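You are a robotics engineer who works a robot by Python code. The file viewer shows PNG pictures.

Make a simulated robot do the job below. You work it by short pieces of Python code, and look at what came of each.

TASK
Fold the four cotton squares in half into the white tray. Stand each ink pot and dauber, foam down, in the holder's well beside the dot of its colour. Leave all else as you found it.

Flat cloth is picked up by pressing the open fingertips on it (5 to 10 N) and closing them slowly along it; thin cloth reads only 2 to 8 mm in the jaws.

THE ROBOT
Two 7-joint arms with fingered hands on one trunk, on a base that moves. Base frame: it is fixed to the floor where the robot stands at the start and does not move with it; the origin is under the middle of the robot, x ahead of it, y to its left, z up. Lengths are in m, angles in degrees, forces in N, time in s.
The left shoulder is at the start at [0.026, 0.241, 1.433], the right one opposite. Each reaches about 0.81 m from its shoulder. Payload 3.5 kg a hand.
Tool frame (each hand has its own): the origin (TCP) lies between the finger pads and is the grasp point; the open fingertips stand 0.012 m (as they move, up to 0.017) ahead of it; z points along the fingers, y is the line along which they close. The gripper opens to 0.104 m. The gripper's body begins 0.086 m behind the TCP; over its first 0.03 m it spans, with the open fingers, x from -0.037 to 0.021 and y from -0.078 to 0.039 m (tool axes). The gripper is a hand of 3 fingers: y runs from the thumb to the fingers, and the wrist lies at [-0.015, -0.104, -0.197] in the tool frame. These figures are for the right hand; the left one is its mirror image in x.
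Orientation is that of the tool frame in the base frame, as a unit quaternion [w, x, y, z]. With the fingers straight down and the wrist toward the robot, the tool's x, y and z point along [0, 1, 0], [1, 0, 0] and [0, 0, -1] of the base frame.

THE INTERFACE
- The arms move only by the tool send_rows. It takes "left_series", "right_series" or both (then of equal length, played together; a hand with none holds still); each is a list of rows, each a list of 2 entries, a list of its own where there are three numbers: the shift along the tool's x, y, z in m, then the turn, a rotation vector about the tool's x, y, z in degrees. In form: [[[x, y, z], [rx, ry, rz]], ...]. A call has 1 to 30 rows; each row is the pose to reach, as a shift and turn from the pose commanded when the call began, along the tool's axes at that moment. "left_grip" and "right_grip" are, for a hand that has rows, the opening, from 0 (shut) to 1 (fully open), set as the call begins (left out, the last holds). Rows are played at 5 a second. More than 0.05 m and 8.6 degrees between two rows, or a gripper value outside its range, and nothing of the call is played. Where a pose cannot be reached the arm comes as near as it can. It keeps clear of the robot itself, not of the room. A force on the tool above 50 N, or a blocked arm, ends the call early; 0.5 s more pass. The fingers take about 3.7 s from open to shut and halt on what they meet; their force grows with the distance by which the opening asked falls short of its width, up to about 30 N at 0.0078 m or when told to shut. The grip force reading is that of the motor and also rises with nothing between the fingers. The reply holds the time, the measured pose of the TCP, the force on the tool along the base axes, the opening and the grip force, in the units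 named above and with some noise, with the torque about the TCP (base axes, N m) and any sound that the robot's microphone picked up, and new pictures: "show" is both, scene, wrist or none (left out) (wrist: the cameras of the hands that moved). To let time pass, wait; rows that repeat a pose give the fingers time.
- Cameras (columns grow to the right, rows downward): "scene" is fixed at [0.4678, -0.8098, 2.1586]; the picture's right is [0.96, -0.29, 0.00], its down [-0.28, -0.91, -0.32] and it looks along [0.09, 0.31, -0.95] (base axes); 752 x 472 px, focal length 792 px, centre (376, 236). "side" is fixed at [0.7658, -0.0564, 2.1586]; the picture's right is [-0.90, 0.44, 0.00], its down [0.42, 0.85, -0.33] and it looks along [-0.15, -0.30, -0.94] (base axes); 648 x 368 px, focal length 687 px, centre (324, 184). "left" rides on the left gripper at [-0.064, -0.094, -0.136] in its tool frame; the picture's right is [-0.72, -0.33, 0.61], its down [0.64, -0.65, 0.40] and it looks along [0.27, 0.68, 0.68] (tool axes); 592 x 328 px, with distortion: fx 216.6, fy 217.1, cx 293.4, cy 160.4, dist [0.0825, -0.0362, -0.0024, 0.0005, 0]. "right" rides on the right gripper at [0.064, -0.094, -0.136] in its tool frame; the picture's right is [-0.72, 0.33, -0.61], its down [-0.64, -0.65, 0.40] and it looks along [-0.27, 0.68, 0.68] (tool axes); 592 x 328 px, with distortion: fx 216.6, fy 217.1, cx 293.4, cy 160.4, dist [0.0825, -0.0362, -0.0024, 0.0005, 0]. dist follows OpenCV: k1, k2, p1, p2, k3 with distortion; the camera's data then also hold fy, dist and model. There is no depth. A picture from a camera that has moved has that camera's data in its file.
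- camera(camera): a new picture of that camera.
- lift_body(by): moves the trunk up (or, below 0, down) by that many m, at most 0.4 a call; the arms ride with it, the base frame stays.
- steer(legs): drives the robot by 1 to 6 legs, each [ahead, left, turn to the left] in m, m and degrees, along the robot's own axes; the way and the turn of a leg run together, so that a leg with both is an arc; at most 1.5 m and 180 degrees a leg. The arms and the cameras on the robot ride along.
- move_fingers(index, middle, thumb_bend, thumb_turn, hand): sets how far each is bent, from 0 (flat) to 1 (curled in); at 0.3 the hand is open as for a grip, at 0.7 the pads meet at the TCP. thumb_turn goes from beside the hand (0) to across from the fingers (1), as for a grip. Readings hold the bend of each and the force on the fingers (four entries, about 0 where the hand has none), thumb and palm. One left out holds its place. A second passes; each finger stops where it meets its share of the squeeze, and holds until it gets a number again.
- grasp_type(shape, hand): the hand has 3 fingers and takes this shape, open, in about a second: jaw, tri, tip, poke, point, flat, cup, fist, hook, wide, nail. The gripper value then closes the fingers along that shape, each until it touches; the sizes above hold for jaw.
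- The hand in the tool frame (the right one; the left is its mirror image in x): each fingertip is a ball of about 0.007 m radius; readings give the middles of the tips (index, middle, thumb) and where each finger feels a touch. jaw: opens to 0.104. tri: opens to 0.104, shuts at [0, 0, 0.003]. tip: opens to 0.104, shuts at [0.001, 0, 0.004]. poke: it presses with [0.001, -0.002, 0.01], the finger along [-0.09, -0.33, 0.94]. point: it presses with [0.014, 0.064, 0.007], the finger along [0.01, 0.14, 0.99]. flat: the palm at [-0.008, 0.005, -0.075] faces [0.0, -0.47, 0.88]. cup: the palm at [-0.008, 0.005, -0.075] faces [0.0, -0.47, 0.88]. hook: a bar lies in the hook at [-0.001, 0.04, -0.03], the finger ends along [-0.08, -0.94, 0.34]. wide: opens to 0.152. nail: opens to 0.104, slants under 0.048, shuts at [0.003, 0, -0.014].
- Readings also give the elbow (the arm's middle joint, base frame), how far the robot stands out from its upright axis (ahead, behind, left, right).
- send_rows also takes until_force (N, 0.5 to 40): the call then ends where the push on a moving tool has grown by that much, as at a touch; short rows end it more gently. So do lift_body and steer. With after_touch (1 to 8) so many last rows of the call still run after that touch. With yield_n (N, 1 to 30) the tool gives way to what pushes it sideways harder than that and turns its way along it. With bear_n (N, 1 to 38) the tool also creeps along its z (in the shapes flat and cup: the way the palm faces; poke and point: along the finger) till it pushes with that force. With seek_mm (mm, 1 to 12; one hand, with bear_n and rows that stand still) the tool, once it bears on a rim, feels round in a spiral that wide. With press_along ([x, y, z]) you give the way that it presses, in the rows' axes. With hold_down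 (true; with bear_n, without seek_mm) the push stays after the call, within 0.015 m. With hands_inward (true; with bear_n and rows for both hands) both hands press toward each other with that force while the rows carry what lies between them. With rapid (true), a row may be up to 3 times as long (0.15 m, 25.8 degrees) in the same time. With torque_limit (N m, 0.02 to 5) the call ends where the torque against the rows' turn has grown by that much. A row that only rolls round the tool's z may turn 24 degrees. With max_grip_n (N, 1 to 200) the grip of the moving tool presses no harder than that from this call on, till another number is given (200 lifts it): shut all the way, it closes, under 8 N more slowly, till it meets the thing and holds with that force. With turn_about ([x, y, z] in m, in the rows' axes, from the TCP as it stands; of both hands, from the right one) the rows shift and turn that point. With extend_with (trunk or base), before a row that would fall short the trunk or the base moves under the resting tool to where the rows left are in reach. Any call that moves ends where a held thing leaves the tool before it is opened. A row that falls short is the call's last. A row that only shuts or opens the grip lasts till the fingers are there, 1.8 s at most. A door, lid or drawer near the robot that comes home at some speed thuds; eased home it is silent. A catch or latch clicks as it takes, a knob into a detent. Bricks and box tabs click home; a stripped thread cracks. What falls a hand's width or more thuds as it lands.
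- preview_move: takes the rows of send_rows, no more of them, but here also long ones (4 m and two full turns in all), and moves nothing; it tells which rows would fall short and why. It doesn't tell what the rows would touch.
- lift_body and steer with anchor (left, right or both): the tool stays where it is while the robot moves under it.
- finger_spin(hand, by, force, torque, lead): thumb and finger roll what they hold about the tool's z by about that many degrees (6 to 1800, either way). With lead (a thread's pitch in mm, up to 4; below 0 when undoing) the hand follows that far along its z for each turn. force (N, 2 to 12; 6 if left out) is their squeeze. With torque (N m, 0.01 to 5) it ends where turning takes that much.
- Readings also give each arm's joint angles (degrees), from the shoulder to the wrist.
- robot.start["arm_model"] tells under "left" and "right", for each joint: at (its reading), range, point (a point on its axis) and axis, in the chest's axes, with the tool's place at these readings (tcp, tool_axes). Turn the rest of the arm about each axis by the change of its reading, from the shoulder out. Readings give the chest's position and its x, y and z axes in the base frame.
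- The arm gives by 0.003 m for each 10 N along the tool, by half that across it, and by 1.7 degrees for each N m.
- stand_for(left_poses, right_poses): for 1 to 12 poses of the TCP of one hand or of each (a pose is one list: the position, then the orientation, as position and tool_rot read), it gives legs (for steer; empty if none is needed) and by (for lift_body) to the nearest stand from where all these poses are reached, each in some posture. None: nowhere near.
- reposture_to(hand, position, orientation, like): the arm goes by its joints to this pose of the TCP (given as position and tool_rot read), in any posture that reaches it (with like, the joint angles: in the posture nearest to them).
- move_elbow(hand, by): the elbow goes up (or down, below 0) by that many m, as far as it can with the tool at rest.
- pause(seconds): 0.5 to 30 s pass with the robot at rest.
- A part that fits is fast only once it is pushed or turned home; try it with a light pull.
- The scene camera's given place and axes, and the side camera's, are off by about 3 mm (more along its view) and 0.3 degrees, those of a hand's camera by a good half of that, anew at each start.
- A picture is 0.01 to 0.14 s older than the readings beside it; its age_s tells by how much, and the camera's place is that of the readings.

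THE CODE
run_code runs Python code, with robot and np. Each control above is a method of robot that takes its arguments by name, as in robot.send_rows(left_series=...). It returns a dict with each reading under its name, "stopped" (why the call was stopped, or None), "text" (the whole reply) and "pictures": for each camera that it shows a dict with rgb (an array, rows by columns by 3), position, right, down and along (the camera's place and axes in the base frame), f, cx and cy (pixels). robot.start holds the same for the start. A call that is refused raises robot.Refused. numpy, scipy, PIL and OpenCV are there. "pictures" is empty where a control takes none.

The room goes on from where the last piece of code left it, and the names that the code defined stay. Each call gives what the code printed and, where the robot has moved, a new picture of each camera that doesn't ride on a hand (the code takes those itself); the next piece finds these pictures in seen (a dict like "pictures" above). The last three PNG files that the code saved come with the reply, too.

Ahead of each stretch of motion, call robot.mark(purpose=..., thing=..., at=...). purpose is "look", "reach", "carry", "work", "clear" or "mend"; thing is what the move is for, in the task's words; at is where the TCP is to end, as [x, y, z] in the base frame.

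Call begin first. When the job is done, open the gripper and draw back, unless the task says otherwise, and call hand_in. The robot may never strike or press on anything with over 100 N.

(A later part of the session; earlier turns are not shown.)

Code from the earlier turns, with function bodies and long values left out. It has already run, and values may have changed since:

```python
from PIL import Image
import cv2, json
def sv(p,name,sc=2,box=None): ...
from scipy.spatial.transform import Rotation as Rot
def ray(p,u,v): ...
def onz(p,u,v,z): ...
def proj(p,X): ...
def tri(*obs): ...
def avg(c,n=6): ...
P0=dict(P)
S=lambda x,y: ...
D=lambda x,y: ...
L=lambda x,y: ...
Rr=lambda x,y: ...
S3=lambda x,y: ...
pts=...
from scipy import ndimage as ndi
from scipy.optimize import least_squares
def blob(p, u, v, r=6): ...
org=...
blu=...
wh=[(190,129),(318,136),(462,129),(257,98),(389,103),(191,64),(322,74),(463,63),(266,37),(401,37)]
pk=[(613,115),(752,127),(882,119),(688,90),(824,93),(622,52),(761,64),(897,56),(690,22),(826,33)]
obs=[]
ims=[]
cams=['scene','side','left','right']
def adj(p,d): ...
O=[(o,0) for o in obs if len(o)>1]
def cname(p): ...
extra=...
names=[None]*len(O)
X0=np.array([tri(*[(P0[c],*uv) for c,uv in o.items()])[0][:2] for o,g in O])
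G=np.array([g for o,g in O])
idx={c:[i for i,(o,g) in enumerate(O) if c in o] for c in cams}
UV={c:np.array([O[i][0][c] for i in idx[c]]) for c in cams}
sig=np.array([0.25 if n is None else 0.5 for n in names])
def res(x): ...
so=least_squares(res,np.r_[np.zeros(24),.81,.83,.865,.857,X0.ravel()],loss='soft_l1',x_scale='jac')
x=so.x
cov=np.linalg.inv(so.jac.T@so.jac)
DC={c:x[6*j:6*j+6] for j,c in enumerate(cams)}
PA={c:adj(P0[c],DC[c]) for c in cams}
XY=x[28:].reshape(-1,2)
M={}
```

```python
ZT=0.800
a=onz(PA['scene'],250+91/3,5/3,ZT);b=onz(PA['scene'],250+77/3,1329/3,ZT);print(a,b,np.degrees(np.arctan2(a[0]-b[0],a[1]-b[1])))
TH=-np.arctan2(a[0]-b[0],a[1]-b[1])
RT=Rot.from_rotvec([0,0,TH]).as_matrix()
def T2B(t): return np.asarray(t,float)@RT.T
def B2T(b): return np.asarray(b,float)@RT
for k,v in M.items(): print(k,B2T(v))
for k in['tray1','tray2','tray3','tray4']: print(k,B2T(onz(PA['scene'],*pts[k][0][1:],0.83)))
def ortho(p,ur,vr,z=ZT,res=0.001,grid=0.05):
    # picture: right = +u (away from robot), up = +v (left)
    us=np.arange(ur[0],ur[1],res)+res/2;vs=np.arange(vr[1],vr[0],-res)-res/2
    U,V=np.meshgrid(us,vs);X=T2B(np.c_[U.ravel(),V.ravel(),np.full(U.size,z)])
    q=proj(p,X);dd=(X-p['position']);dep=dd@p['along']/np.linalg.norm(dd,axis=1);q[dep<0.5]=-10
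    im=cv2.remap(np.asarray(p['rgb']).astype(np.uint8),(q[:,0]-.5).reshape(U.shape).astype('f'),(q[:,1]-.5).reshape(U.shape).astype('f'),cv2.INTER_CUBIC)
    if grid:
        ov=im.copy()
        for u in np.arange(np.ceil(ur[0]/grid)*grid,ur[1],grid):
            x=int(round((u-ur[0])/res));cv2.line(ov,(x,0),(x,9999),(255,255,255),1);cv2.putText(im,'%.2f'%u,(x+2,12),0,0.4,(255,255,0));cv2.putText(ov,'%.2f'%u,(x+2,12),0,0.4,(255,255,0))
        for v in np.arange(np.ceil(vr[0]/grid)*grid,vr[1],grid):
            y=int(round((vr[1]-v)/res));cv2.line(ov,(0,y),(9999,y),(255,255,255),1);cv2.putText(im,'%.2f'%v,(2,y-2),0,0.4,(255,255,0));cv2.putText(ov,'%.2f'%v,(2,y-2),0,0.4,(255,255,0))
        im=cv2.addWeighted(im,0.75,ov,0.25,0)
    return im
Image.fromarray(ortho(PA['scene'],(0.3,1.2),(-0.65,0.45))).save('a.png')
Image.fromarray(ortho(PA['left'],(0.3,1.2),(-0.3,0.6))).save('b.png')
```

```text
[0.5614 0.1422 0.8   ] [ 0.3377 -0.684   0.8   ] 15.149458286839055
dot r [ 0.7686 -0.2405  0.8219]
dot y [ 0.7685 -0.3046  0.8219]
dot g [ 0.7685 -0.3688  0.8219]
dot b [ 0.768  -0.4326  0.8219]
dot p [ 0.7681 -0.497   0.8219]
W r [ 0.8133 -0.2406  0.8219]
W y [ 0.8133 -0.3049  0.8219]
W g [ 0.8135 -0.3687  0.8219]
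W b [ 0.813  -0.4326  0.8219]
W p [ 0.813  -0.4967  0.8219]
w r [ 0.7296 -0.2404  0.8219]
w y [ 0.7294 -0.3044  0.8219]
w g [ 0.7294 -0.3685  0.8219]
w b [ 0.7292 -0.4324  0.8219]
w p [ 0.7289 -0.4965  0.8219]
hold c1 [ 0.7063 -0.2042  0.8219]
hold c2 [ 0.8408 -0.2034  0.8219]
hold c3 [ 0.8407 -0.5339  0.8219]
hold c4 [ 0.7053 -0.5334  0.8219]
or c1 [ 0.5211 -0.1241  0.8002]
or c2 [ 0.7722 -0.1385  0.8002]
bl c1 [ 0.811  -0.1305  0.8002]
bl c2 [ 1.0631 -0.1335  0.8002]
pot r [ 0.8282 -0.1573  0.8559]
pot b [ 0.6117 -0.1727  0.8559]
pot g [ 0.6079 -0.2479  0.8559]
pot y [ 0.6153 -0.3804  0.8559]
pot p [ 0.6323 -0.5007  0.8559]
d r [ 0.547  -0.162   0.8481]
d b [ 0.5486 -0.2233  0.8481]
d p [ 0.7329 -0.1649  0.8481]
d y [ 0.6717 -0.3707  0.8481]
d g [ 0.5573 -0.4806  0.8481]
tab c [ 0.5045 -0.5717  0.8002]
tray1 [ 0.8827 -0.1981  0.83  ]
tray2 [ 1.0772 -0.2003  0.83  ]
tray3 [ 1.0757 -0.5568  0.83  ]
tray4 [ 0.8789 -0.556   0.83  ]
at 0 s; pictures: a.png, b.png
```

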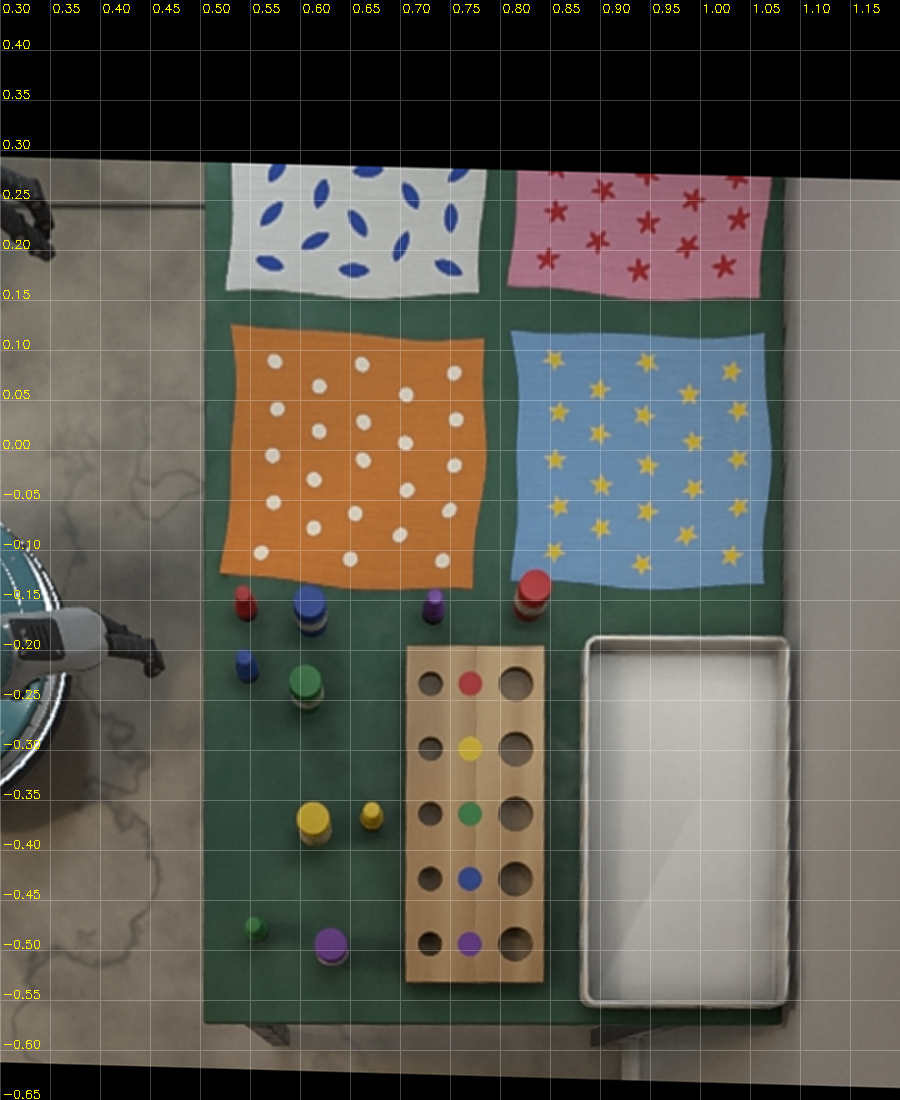

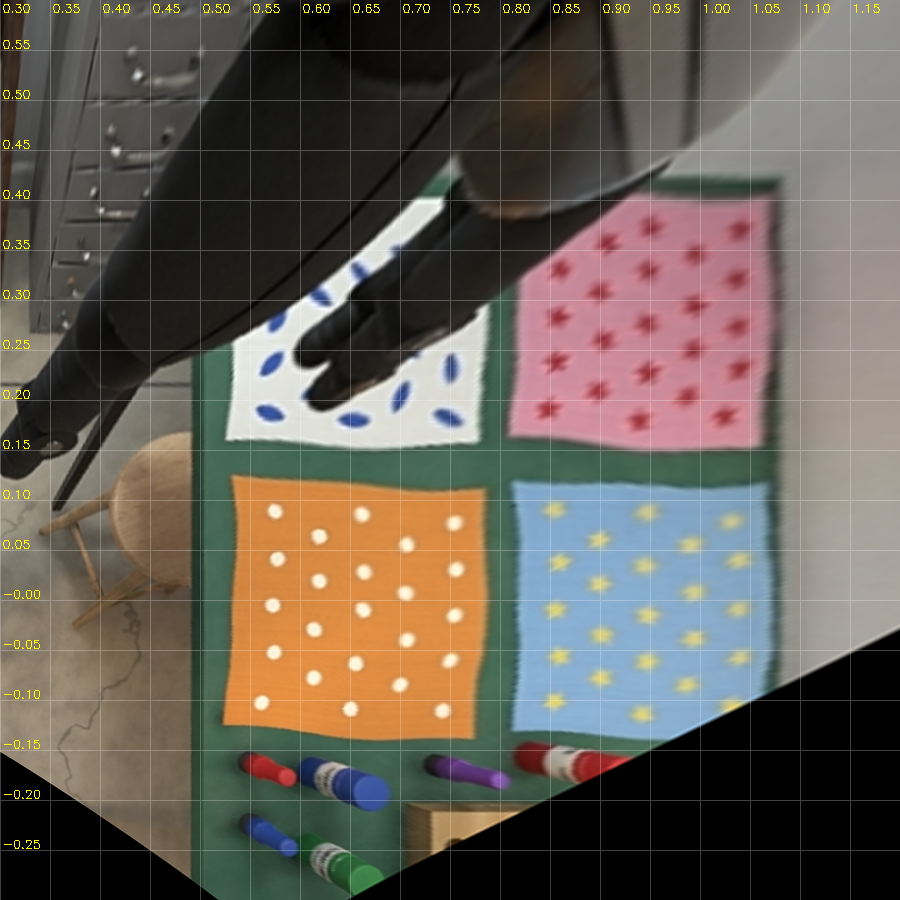

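```python
print('wall base',B2T(onz(PA['scene'],541,465,0.0)),B2T(onz(PA['scene'],529,465,0.0)),B2T(onz(PA['scene'],541,465,0.08)))
print('wall side',[B2T(onz(PA['side'],u,v,z)) for u,v in[(159,5),(165,5)] for z in (0,0.08)])
print('box',B2T(onz(PA['scene'],655,29,1.2)),B2T(onz(PA['scene'],655,29,1.4)),B2T(onz(PA['scene'],735,29,1.2)),B2T(onz(PA['scene'],735,29,1.4)))
for n,(u,v) in dict(leg1=(88,278),leg2=(255,370),leg3=(347,277),foot=(398,600),foot2=(85,237)).items(): print('R',n,B2T(onz(PA['right'],u/2,v/2,0.0)))
for n,(u,v) in dict(leg1=(755,512),leg2=(862,432),foot=(724,500)).items(): print('L',n,B2T(onz(PA['left'],u/2,v/2,0.0)))
for (u,v) in [(200,235),(125,325),(125,150)]: print('base',B2T(onz(PA['scene'],u,v,0.15)))
def Rtool(yaw=0,pitch=0,roll=0):
    # table-frame yaw (to the left), pitch (fingers forward), roll
    R0=np.array([[0,1,0],[1,0,0],[0,0,-1.]]).T
    return RT@Rot.from_euler('ZYX',[yaw,-pitch,roll],degrees=True).as_matrix()@R0
def quat(R):
    q=Rot.from_matrix(R).as_quat();return [q[3],q[0],q[1],q[2]]
def q2R(q): return Rot.from_quat([q[1],q[2],q[3],q[0]]).as_matrix()
def pose(t,**k): return [list(map(float,T2B(t))),list(map(float,quat(Rtool(**k))))]
for nm,(u,v,z,pt) in dict(orange=(0.655,-0.005,0.81,0),blue=(0.94,-0.005,0.81,0),pink=(0.94,0.28,0.81,0),trayfar=(1.04,-0.38,0.94,0),trayfar20=(1.04,-0.38,0.94,20),traynear=(0.92,-0.38,0.82,0)).items():
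    try:
        r=robot.stand_for(left_poses=[pose((u,v+.095,z),pitch=pt)],right_poses=[pose((u,v-.095,z),pitch=pt)])
        print(nm,r['text'] if r else r)
    except Exception as e: print(nm,e)
sv(P0['scene'],'a.png',3,(0,0,300,400));sv(P0['side'],'b.png',4,(400,0,648,368))
```

```text
wall base [ 1.1067 -0.5946  0.    ] [ 1.0752 -0.5937  0.    ] [ 1.0903 -0.5972  0.08  ]
wall side [array([ 1.07  , -1.3985,  0.    ]), array([ 1.0583, -1.3413,  0.08  ]), array([ 1.0485, -1.3943,  0.    ]), array([ 1.0375, -1.3372,  0.08  ])]
box [ 1.0747 -0.0528  1.2   ] [ 0.9889 -0.18    1.4   ] [ 1.1866 -0.0558  1.2   ] [ 1.0774 -0.1823  1.4   ]
R leg1 [0.4919 0.3125 0.    ]
R leg2 [0.5955 0.0233 0.    ]
R leg3 [0.8801 0.1292 0.    ]
R foot [ 0.5209 -0.5353  0.    ]
R foot2 [0.5295 0.391  0.    ]
L leg1 [0.4848 0.3189 0.    ]
L leg2 [0.5888 0.0245 0.    ]
L foot [ 0.5289  0.3858 -0.    ]
base [0.2211 0.0154 0.15  ]
base [ 0.0384 -0.2235  0.15  ]
base [0.0039 0.269  0.15  ]
orange a pose must be a list of 7 entries
blue a pose must be a list of 7 entries
pink a pose must be a list of 7 entries
trayfar a pose must be a list of 7 entries
trayfar20 a pose must be a list of 7 entries
traynear a pose must be a list of 7 entries
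at 0 s; pictures: a.png, b.png
```

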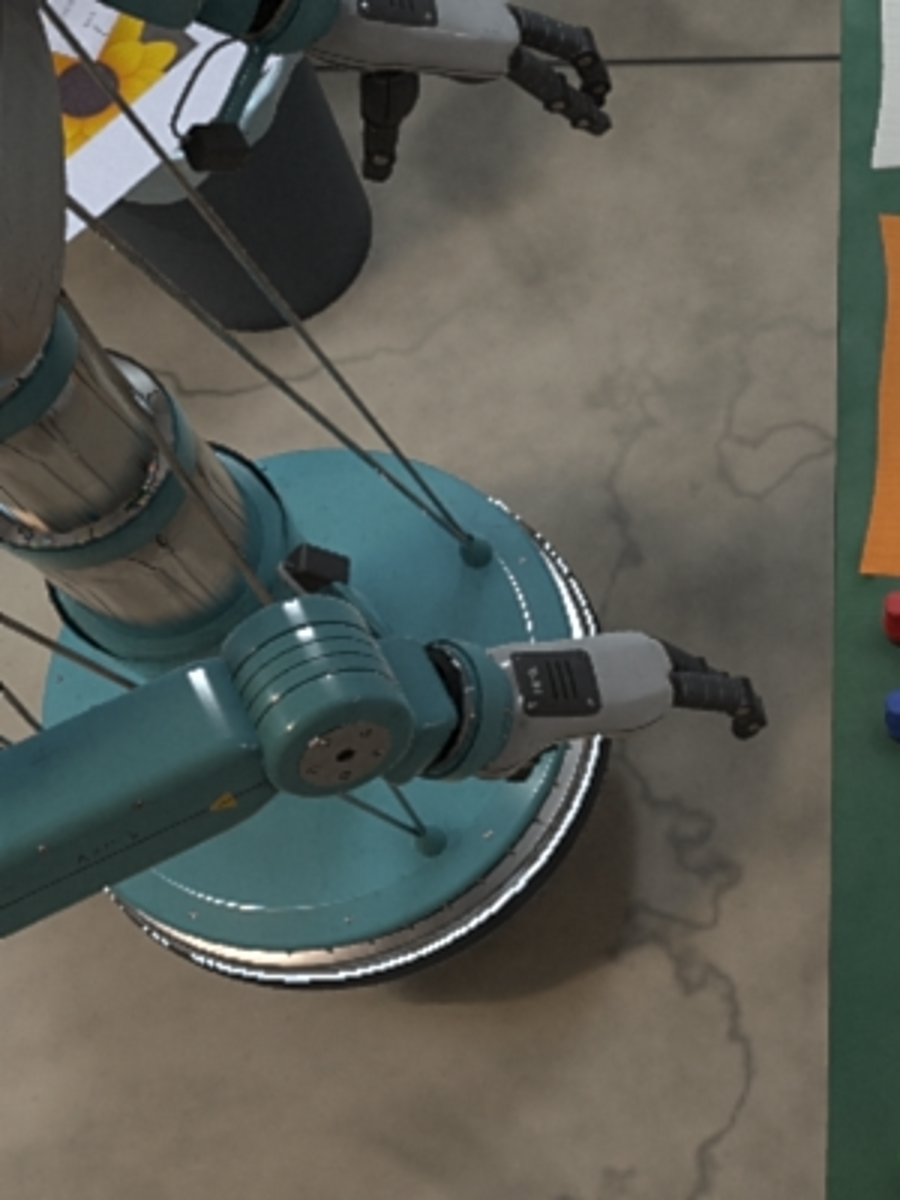

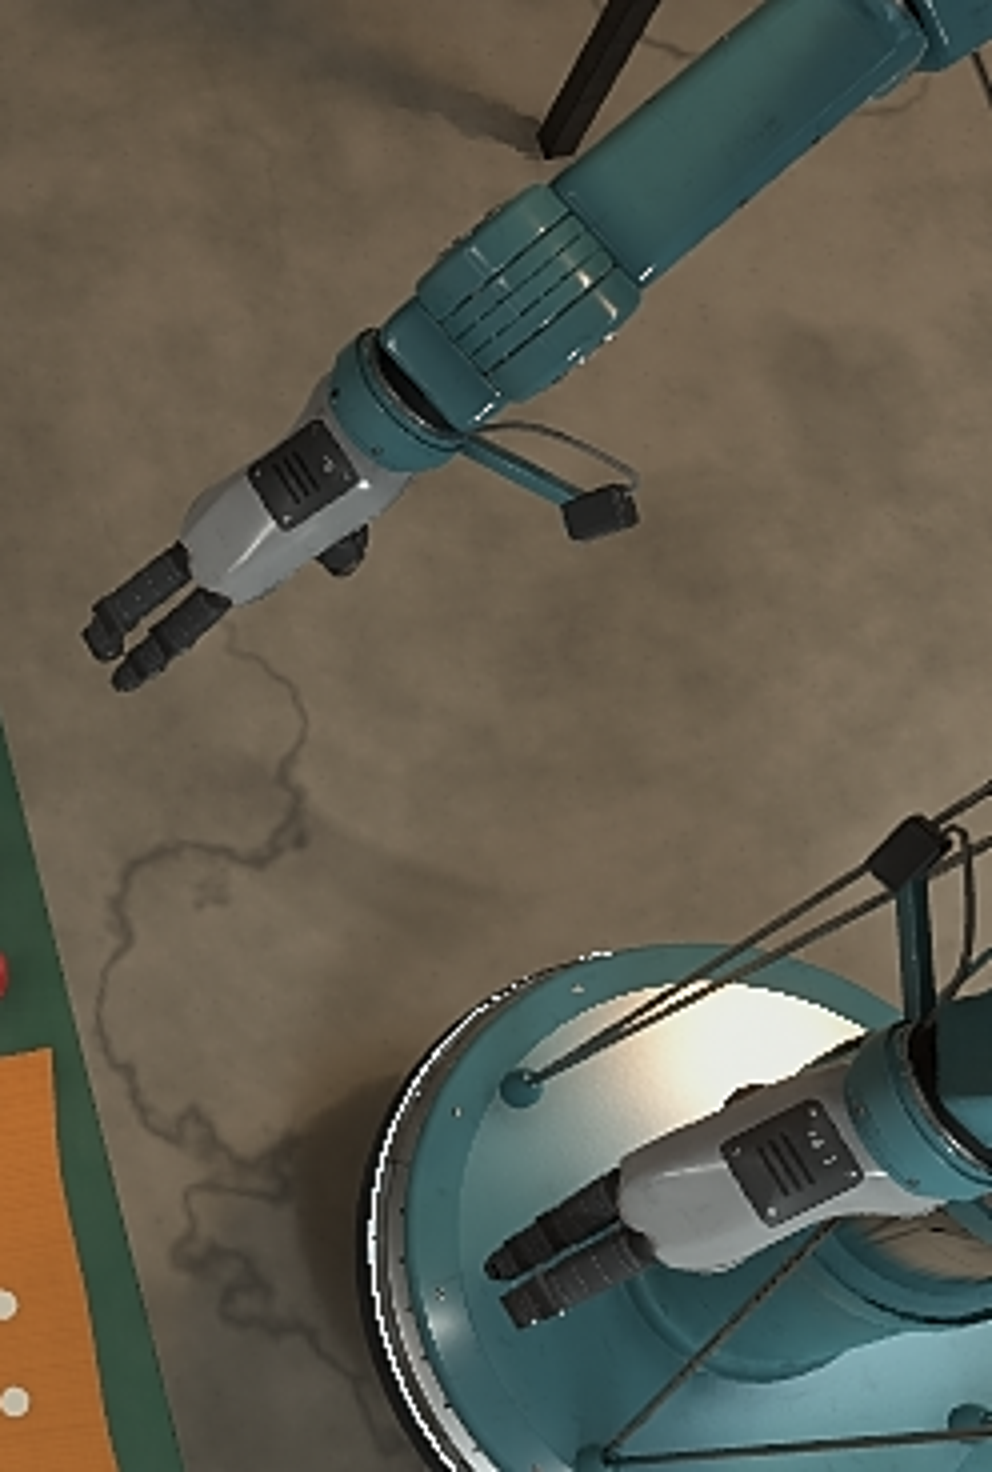

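```python
def pose(t,**k): return list(map(float,T2B(t)))+list(map(float,quat(Rtool(**k))))
for nm,(u,v,z,pt) in dict(orange=(0.655,-0.005,0.81,0),blue=(0.94,-0.005,0.81,0),pink=(0.94,0.28,0.81,0),trayfar=(1.04,-0.38,0.94,0),trayfar20=(1.04,-0.38,0.94,20),traynear=(0.92,-0.38,0.82,0)).items():
    try:
        r=robot.stand_for(left_poses=[pose((u,v+.095,z),pitch=pt)],right_poses=[pose((u,v-.095,z),pitch=pt)])
        print(nm,r['text'] if r else r)
    except Exception as e: print(nm,e)
print('bin',[B2T(onz(PA['scene'],u,v,0)) for u,v in[(85,110),(123,75)]],'leg',B2T(onz(PA['side'],539,39,0)))
sv(P0['side'],'a.png',3,(0,0,250,368));sv(P0['scene'],'b.png',3,(500,0,752,472))
for u,v in[(100,5),(88,5),(22,5),(5,5),(137,365),(127,365),(40,365)]:
    o,d=ray(PA['side'],u,v);o=B2T(o);d=B2T(d);print(u,v,[ (o+d*(uu-o[0])/d[0]) for uu in(1.0,1.05,1.1)])
for u,v in[(650,28),(732,29),(650,2)]:
    o,d=ray(PA['scene'],u,v);o=B2T(o);d=B2T(d);print(u,v,[ (o+d*(uu-o[0])/d[0]) for uu in(1.0,1.05,1.1)])
```

```text
orange legs: [[0.075, -0.075, 0.0]]
by: -0.3
blue legs: [[0.3, -0.3, 0.0]]
by: -0.3
pink legs: [[0.3, 0.075, 0.0]]
by: -0.4
trayfar legs: [[0.3, -0.375, 0.0], [0.0, 0.0, -15.0]]
by: -0.3
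trayfar20 legs: [[0.3, -0.375, 0.0], [0.0, 0.0, -15.0]]
by: -0.3
traynear legs: [[0.3, -0.375, 0.0], [0.0, 0.0, -15.0]]
by: -0.3
bin [array([-0.1754,  0.4742,  0.    ]), array([-0.0692,  0.5908,  0.    ])] leg [-0.2553 -0.9936  0.    ]
100 5 [array([ 1.    , -0.5929,  1.1526]), array([ 1.05  , -0.7429,  0.9486]), array([ 1.1   , -0.8929,  0.7445])]
88 5 [array([ 1.    , -0.5407,  1.2285]), array([ 1.05  , -0.6801,  1.0399]), array([ 1.1   , -0.8195,  0.8513])]
22 5 [array([ 1.    , -0.3534,  1.5012]), array([ 1.05  , -0.4547,  1.3679]), array([ 1.1   , -0.5561,  1.2347])]
5 5 [array([ 1.    , -0.3217,  1.5473]), array([ 1.05  , -0.4166,  1.4234]), array([ 1.1   , -0.5115,  1.2995])]
137 365 [array([1.    , 0.0147, 1.1503]), array([ 1.05  , -0.0119,  0.9458]), array([ 1.1   , -0.0385,  0.7413])]
127 365 [array([1.    , 0.0192, 1.2044]), array([ 1.05  , -0.0065,  1.0109]), array([ 1.1   , -0.0322,  0.8173])]
40 365 [array([1.    , 0.0441, 1.5078]), array([1.05  , 0.0235, 1.3759]), array([1.1   , 0.0029, 1.244 ])]
650 28 [array([ 1.    , -0.1537,  1.3609]), array([ 1.05  , -0.0781,  1.2424]), array([ 1.1   , -0.0025,  1.1238])]
732 29 [array([ 1.    , -0.2689,  1.537 ]), array([ 1.05  , -0.2104,  1.4446]), array([ 1.1   , -0.152 ,  1.3522])]
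650 2 [array([ 1.    , -0.1262,  1.3723]), array([ 1.05  , -0.0465,  1.2554]), array([1.1   , 0.0331, 1.1385])]
at 0 s; pictures: scene, side, a.png, b.png
```

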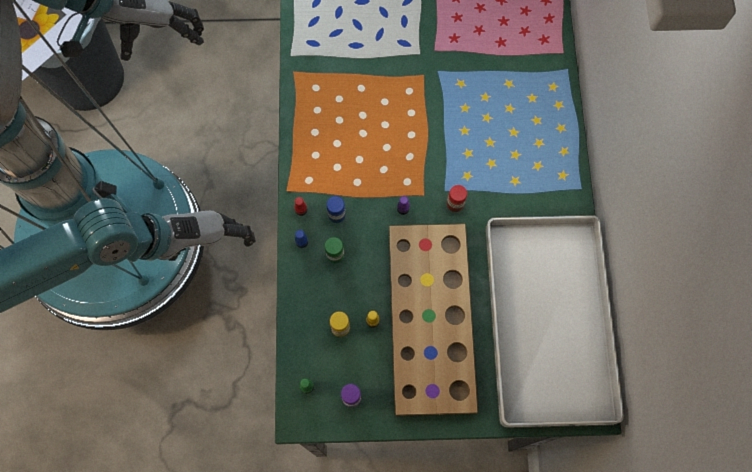

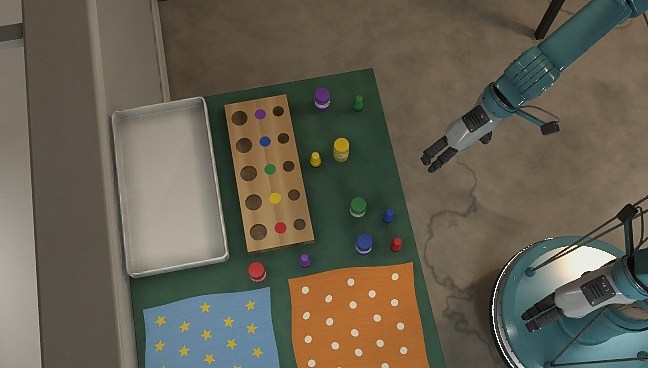

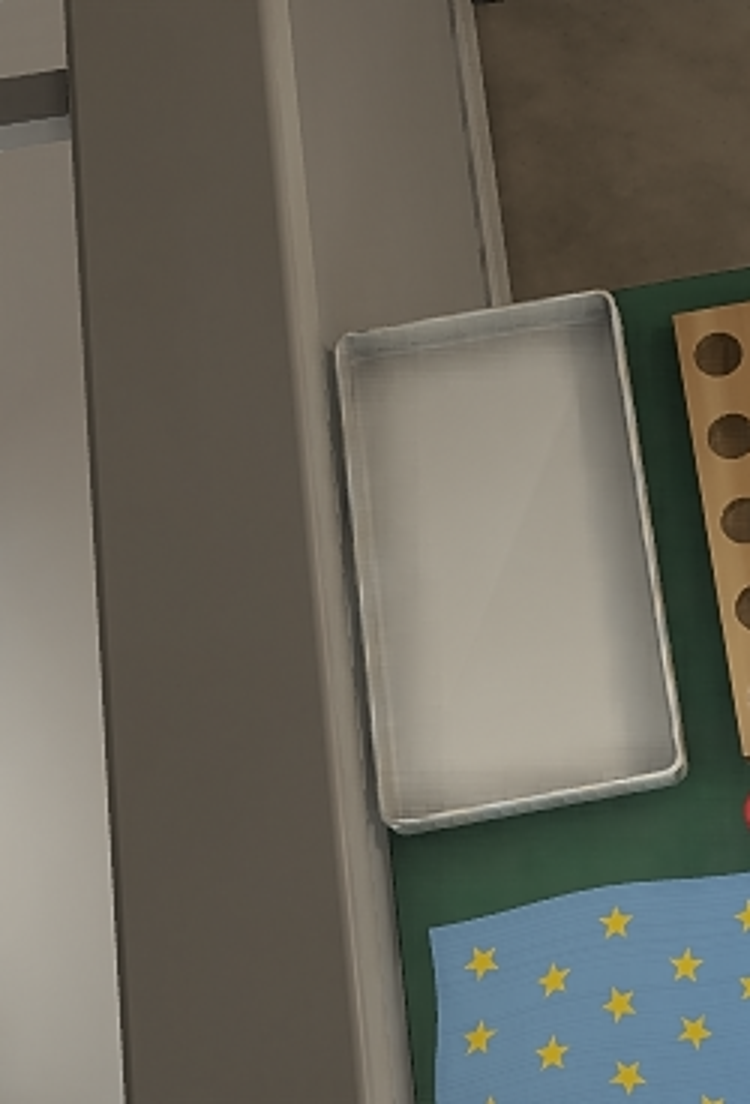

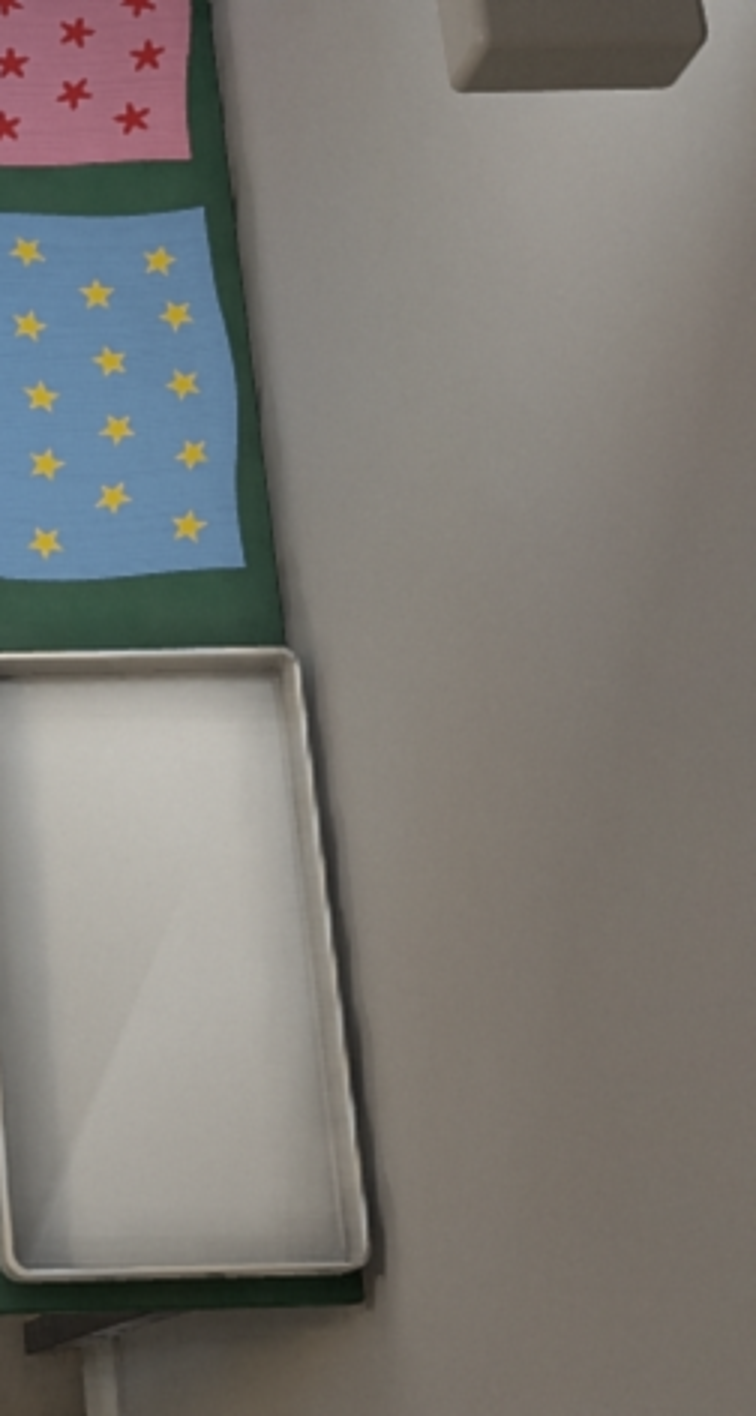

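```python
AM=robot.start['arm_model']
def fk(h,q):
    m=AM[h];R=np.eye(3);t=np.zeros(3);pts_=[]
    for i in range(7):
        p=np.array(m['point'][i]);a=np.array(m['axis'][i]);a=a/np.linalg.norm(a)
        pts_.append(R@p+t)
        Ri=Rot.from_rotvec(a*np.radians(q[i]-m['at'][i])).as_matrix()
        t=t+R@(p-Ri@p);R=R@Ri
    return R@np.array(m['tcp'])+t,R@np.array(m['tool_axes']).T,np.array(pts_)
for h in['left','right']:
    _,_,pp=fk(h,AM[h]['at']);print(np.linalg.norm(pp[3]-pp[1]),np.linalg.norm(pp[5]-pp[3]))
print('ball',tri((PA['scene'],158.5,184),(PA['side'],400+605/4,1462/4)),tri((PA['scene'],143,281),(PA['side'],530,272)))
for n,(u,v) in dict(dr1=(565,572),dr2=(390,570),w=(552,622)).items(): print(n,B2T(onz(PA['left'],u/2,v/2,0.0)),B2T(onz(PA['left'],u/2,v/2,0.7)))
for z in(1.0,1.1,1.2,1.3): print('torso',z,onz(PA['scene'],21,70,z),onz(PA['scene'],22,100,z))
ST={'r':robot.start}
def upd(r): ST['r']=r; return r
def cur(h):
    r=ST['r'];return np.array(r[h+'_position']),q2R(r[h+'_tool_rot'])
def rep(r=None,full=False):
    r=r or ST['r']
    print('t',r['t'],'stopped',r['stopped'],'base',B2T(list(r['robot x, y, heading'][:2])+[0])[:2],round(r['robot x, y, heading'][2]-np.degrees(TH),1),'chest',B2T(r['chest position']))
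    for h in['left','right']:
        R=RT.T@q2R(r[h+'_tool_rot'])@np.array([[0,1,0],[1,0,0],[0,0,-1.]]);e=Rot.from_matrix(R).as_euler('ZYX',degrees=True)
        print(' ',h,B2T(r[h+'_position']),'ypr',np.round([e[0],-e[1],e[2]],1),'F',np.round(B2T(r[h+'_force']),1),'gap',r[h+'_finger_gap'],'gf',r[h+'_grip_force'],'elb',np.round(B2T(r[h+'_elbow']),2),'q',r[h+'_joint angles'])
        if full: print('    ',r[h+'_finger forces'],r[h+'_fingertips'])
    known=('t:','left_','right_','trunk travel','robot x','stands out','chest ')
    ex=[l for l in r['text'].split('\n') if l and not l.startswith(known)]
    if ex: print('  ',ex)
from scipy.spatial.transform import Slerp
def dense(h,wps,rnd=0.03,start=None):
    p0,R0=start or cur(h)
    Ps=[p0]+[T2B(w[0]) for w in wps];Rs=[R0]+[w[1] for w in wps]
    n=len(Ps);seg=[max(np.linalg.norm(Ps[i+1]-Ps[i]),np.linalg.norm(Rot.from_matrix(Rs[i].T@Rs[i+1]).as_rotvec())*0.36,1e-5) for i in range(n-1)]
    s=np.r_[0,np.cumsum(seg)];Ps=np.array(Ps);rv=np.array([Rot.from_matrix(R0.T@R).as_rotvec() for R in Rs])
    V=np.c_[(Ps-p0)@R0,rv];out=[V[0]]
    for i in range(1,n-1):
        d=min(rnd,seg[i-1]*(0.5 if i>1 else .7),seg[i]*(0.5 if i<n-2 else .7))
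        a=V[i]+(V[i-1]-V[i])*d/seg[i-1];b=V[i]+(V[i+1]-V[i])*d/seg[i]
        for t in np.linspace(0,1,12): out.append((1-t)**2*a+2*t*(1-t)*V[i]+t*t*b)
    out.append(V[-1]);out=np.array(out);dd=np.diff(out,axis=0)
    s=np.r_[0,np.cumsum(np.maximum(np.maximum(np.linalg.norm(dd[:,:3],axis=1),np.linalg.norm(dd[:,3:],axis=1)*0.36),1e-9))]
    return s,out
def mkrows(paths,step=0.04,rnd=0.03,ease=2,hold=0):
    Dn={h:dense(h,w,rnd) for h,w in paths.items()};Lm=max(d[0][-1] for d in Dn.values())
    for N in range(1,60):
        k=np.arange(1,N+1);w=np.minimum(1,np.minimum(k,N+1-k)/(ease+1.))
        if Lm*w.max()/w.sum()<=step: break
    f=np.cumsum(w)/w.sum();f=np.r_[f,[1]*hold];rows={}
    for h,(s,o) in Dn.items():
        V=np.array([np.interp(f*s[-1],s,o[:,j]) for j in range(6)]).T
        rows[h+'_series']=[[list(map(float,v[:3])),list(map(float,np.degrees(v[3:])))] for v in V]
    return rows
def prev(paths,**k):
    r=robot.preview_move(**mkrows(paths,**k));print(r['text']);return r
def go(paths,step=0.04,rnd=0.03,ease=2,hold=0,q=False,**k):
    r=upd(robot.send_rows(**mkrows(paths,step,rnd,ease,hold),**k))
    if not q or r['stopped']: rep(r)
    return r
def mark(p,th,t): robot.mark(purpose=p,thing=th,at=[float(a) for a in T2B(t)])
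def leg_to(u,v,hd=0):
    x,y,a=ST['r']['robot x, y, heading'];t=T2B([u,v,0])[:2]-[x,y];a=np.radians(a);da=TH+np.radians(hd)-a
    # arc: body-frame way such that the integrated path ends at the target
    loc=np.array([[np.cos(a),np.sin(a)],[-np.sin(a),np.cos(a)]])@t
    if abs(da)>1e-4:
        A=np.array([[np.sin(da),-(1-np.cos(da))],[1-np.cos(da),np.sin(da)]])/da;loc=np.linalg.solve(A,loc)
    return [float(loc[0]),float(loc[1]),float(np.degrees(da))]
rep(); print(leg_to(0.18,-0.01))
```

```text
0.3029782500444545 0.27992307871985117
0.3029478172887205 0.27987339995076344
ball (array([0.1607, 0.0738, 0.277 ]), [0.0018, 0.0018]) (array([ 0.0723, -0.1654,  0.2697]), [0.0009, 0.0009])
dr1 [0.4625 0.9402 0.    ] [0.349  0.3524 0.7   ]
dr2 [0.6434 1.8904 0.    ] [0.4226 0.7389 0.7   ]
w [0.3482 1.0051 0.    ] [0.3025 0.3787 0.7   ]
torso 1.0 [ 0.1043 -0.0033  1.    ] [ 0.0973 -0.0589  1.    ]
torso 1.1 [ 0.1356 -0.0731  1.1   ] [ 0.1292 -0.1239  1.1   ]
torso 1.2 [ 0.167 -0.143  1.2  ] [ 0.1612 -0.189   1.2   ]
torso 1.3 [ 0.1983 -0.2129  1.3   ] [ 0.1931 -0.2541  1.3   ]
t 0.0 stopped None base [0.0006 0.0033] 15.0 chest [0.0056 0.0015 1.4334]
  left [0.3443 0.0353 1.0451] ypr [15.  -0.2 -0. ] F [0. 0. 0.] gap 0.1036 gf 0.0 elb [0.06 0.22 1.15] q [16.5, -3.9, -60.0, 104.7, -20.5, -96.4, 55.3]
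  right [ 0.4178 -0.277   0.9679] ypr [15.1 -0.1 -0.1] F [0. 0. 0.] gap 0.1036 gf 0.1 elb [ 0.07 -0.44  1.22] q [-24.1, 41.0, 2.1, 113.3, 26.9, -48.8, 18.1]
[0.17665820094941623, -0.0367504075125616, -15.049458286839055]
at 0 s; pictures: none, as the robot has not moved
```

```python
def clothmask(p,ur,vr,z=ZT):
    im=ortho(p,ur,vr,z,grid=0).astype(float);R,G_,B=im[...,0],im[...,1],im[...,2]
    m=(im.max(2)>125)|(B>G_+20)|(R>G_+20)
    m=ndi.binary_fill_holes(ndi.binary_opening(m,iterations=2));lab,n=ndi.label(m)
    m=lab==lab[m.shape[0]//2,m.shape[1]//2];jj=np.argwhere(m)
    U=ur[0]+(jj[:,1]+.5)*.001;V=vr[1]-(jj[:,0]+.5)*.001
    c=np.array([U.mean(),V.mean()]);cs=[np.array([U,V])[:,np.argmax(a*U+b*V)] for a,b in[(-1,-1),(1,-1),(1,1),(-1,1)]]
    print('centre',c,'area',len(U)*1e-6,'corners',np.round(cs,3).tolist())
    for dv in(-.1,-.05,0,.05,.1):
        k=abs(V-c[1]-dv)<0.012;print(dv,round(U[k].min(),3),round(U[k].max(),3),round(U[k].mean(),4))
    return c,cs
clothmask(PA['scene'],(0.51,0.80),(-0.14,0.14));clothmask(PA['scene'],(0.80,1.08),(-0.14,0.14))
mark('reach','orange cotton square',(0.66,-0.1,0.97))
r=upd(robot.steer(legs=[leg_to(0.20,-0.01)]));rep()
```

```text
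centre [ 0.6558 -0.0097] area 0.063001 corners [[0.52, -0.122], [0.772, -0.136], [0.782, 0.111], [0.534, 0.125]]
-0.1 0.52 0.774 0.6473
-0.05 0.528 0.782 0.6543
0 0.532 0.786 0.6588
0.05 0.534 0.784 0.6594
0.1 0.534 0.784 0.6594
centre [ 0.9406 -0.0109] area 0.062492 corners [[0.818, -0.138], [1.062, -0.13], [1.062, 0.116], [0.814, 0.119]]
-0.1 0.812 1.062 0.9375
-0.05 0.818 1.068 0.9418
0 0.818 1.07 0.9439
0.05 0.818 1.068 0.9429
0.1 0.814 1.064 0.94
t 2.5 stopped None base [ 0.2066 -0.0108] -0.4 chest [ 0.2085 -0.0123  1.4331]
  left [ 0.5436 -0.0702  1.0448] ypr [-0.4 -0.2 -0. ] F [-0.4  0.3  0.3] gap 0.1036 gf 0.0 elb [0.33 0.19 1.15] q [18.4, -2.8, -61.7, 104.7, -18.5, -97.2, 57.6]
  right [ 0.5311 -0.3907  0.9675] ypr [-0.2 -0.2 -0. ] F [ 0.4 -0.1 -0.4] gap 0.1036 gf 0.2 elb [ 0.16 -0.45  1.22] q [-24.1, 41.0, 2.1, 113.4, 26.9, -48.8, 18.1]
at 3 s; pictures: scene, side
```

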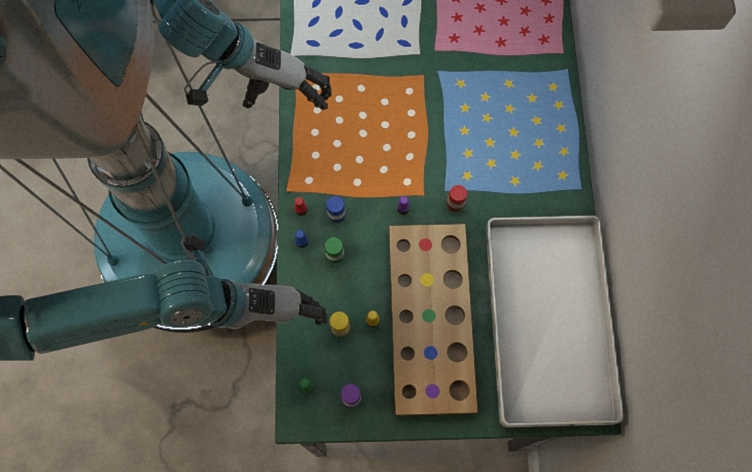

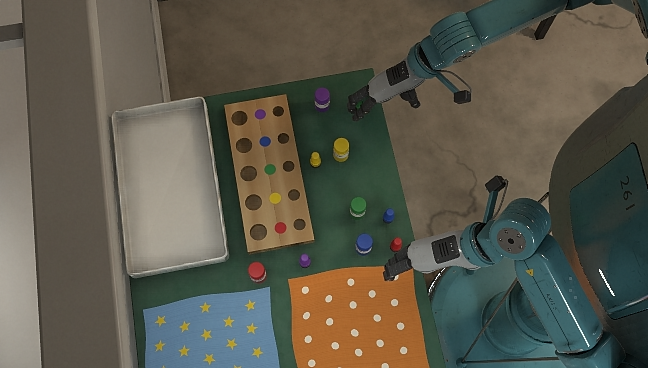

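```python
HV={}
def snap(tag,hs=('left','right'),n=4):
    for h in hs: HV[tag,h]=avg(h,n)
snap('s1')
RO=Rtool(yaw=-3)
pa={'left':[((0.660,0.085,0.88),RO)],'right':[((0.62,-0.17,0.95),RO),((0.650,-0.105,0.88),RO)]}
prev(pa)
sv(HV['s1','left'],'a.png');sv(HV['s1','right'],'b.png')
```

```text
every row is in reach
left fingertips at the last pose, as now bent (base frame): [[0.712, -0.114, 0.878], [0.718, -0.098, 0.877], [0.603, -0.071, 0.879]]
right fingertips at the last pose, as now bent (base frame): [[0.657, -0.284, 0.877], [0.652, -0.3, 0.876], [0.544, -0.253, 0.878]]
at 3 s; pictures: scene, side, a.png, b.png
```

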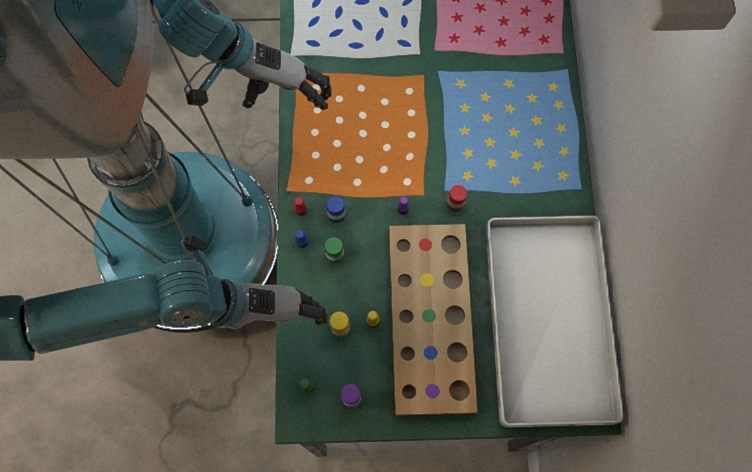

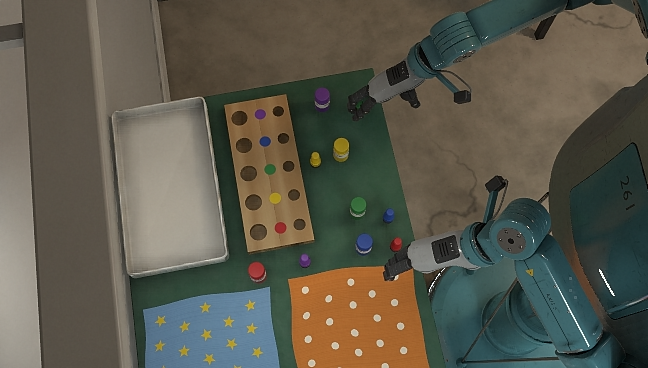

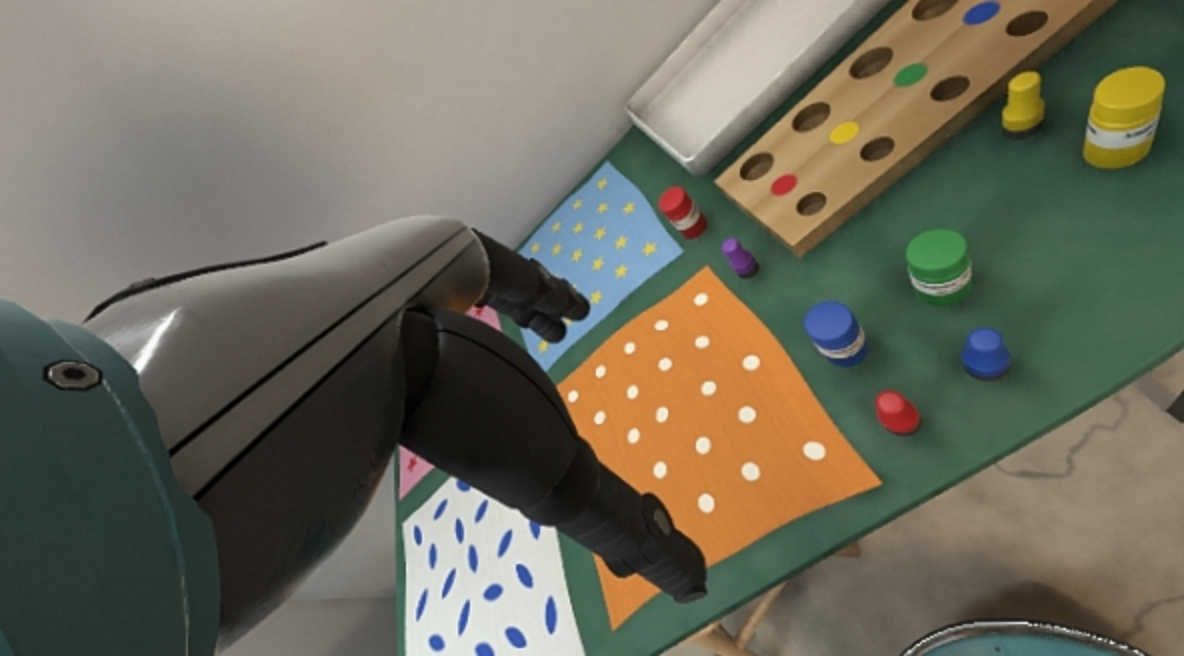

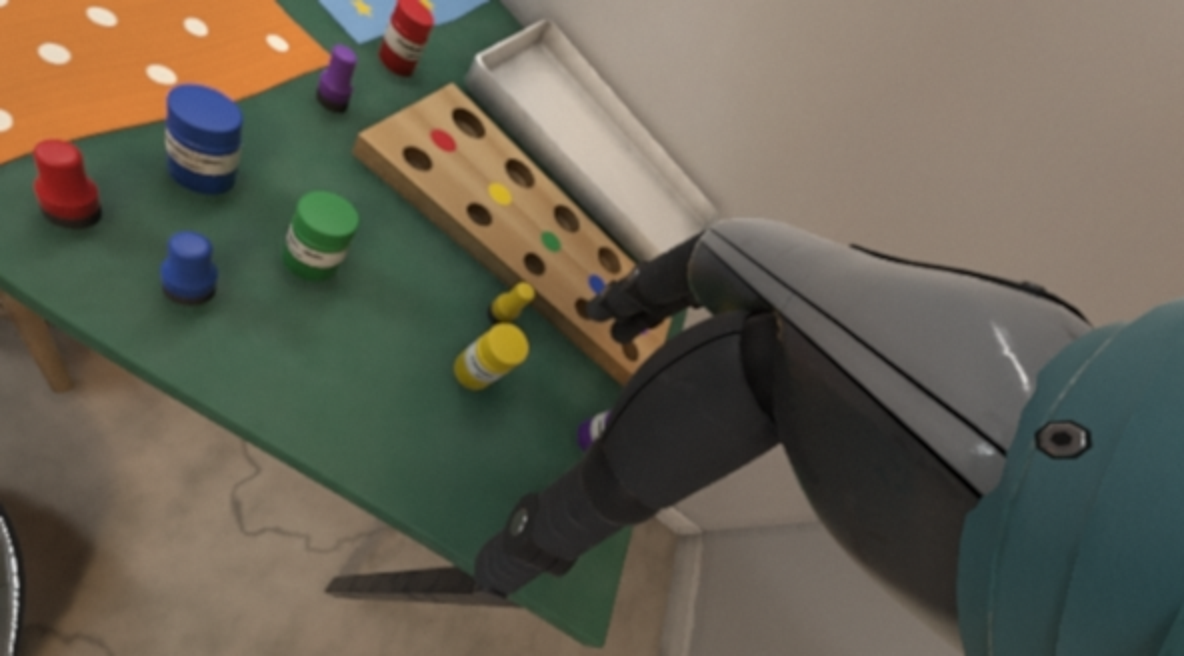

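```python
mark('reach','orange cotton square',(0.650,-0.105,0.88))
go(pa,left_grip=0.39,right_grip=0.39)
r=upd(robot.lift_body(by=-0.25,anchor='both'));rep(full=True)
snap('s2');sv(HV['s2','left'],'a.png');sv(HV['s2','right'],'b.png')
```

```text
t 5.2 stopped None base [ 0.207  -0.0108] -0.4 chest [ 0.2078 -0.0121  1.4331]
  left [0.6596 0.086  0.8808] ypr [-3.1  0.  -0.2] F [-0.2  0.  -0.1] gap 0.0408 gf 0.1 elb [0.35 0.28 1.16] q [22.5, 14.8, -52.9, 74.2, -3.4, -51.9, 54.2]
  right [ 0.6494 -0.1043  0.8802] ypr [-3.   0.2  0. ] F [-0.2  0.3 -0.2] gap 0.0388 gf 0.1 elb [ 0.32 -0.27  1.14] q [14.5, 5.9, -39.2, 74.6, -14.1, -54.4, 49.0]
   ["left joints allow a turn about the tool's z of: [50.0, -50.0]", "right joints allow a turn about the tool's z of: [20.0, -100.0]"]
t 9.7 stopped None base [ 0.207  -0.0108] -0.4 chest [ 0.2544 -0.0122  1.183 ]
  left [0.6596 0.0855 0.882 ] ypr [-3.1  0.1 -0.2] F [-0.2 -0.1  0. ] gap 0.0412 gf 0.0 elb [0.43 0.31 0.94] q [36.8, 20.1, -43.5, 124.5, 9.6, -102.8, 46.8]
     [0.1, 0.0, 0.0, 0.0, 0.1, 0.0] [[-0.0057, 0.027, 0.0043], [0.0113, 0.0282, 0.0043], [0.0008, -0.0282, 0.0025]]
  right [ 0.6499 -0.1051  0.881 ] ypr [-2.8  0.1  0.1] F [-0.3 -0.2 -0.2] gap 0.0388 gf 0.0 elb [ 0.39 -0.27  0.9 ] q [26.7, 5.7, -34.8, 124.6, -7.5, -106.7, 34.7]
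     [0.0, 0.0, 0.0, 0.0, 0.1, 0.0] [[0.0057, 0.0267, 0.0038], [-0.011, 0.0268, 0.0041], [-0.0013, -0.0286, 0.0024]]
at 10 s; pictures: scene, side, a.png, b.png
```

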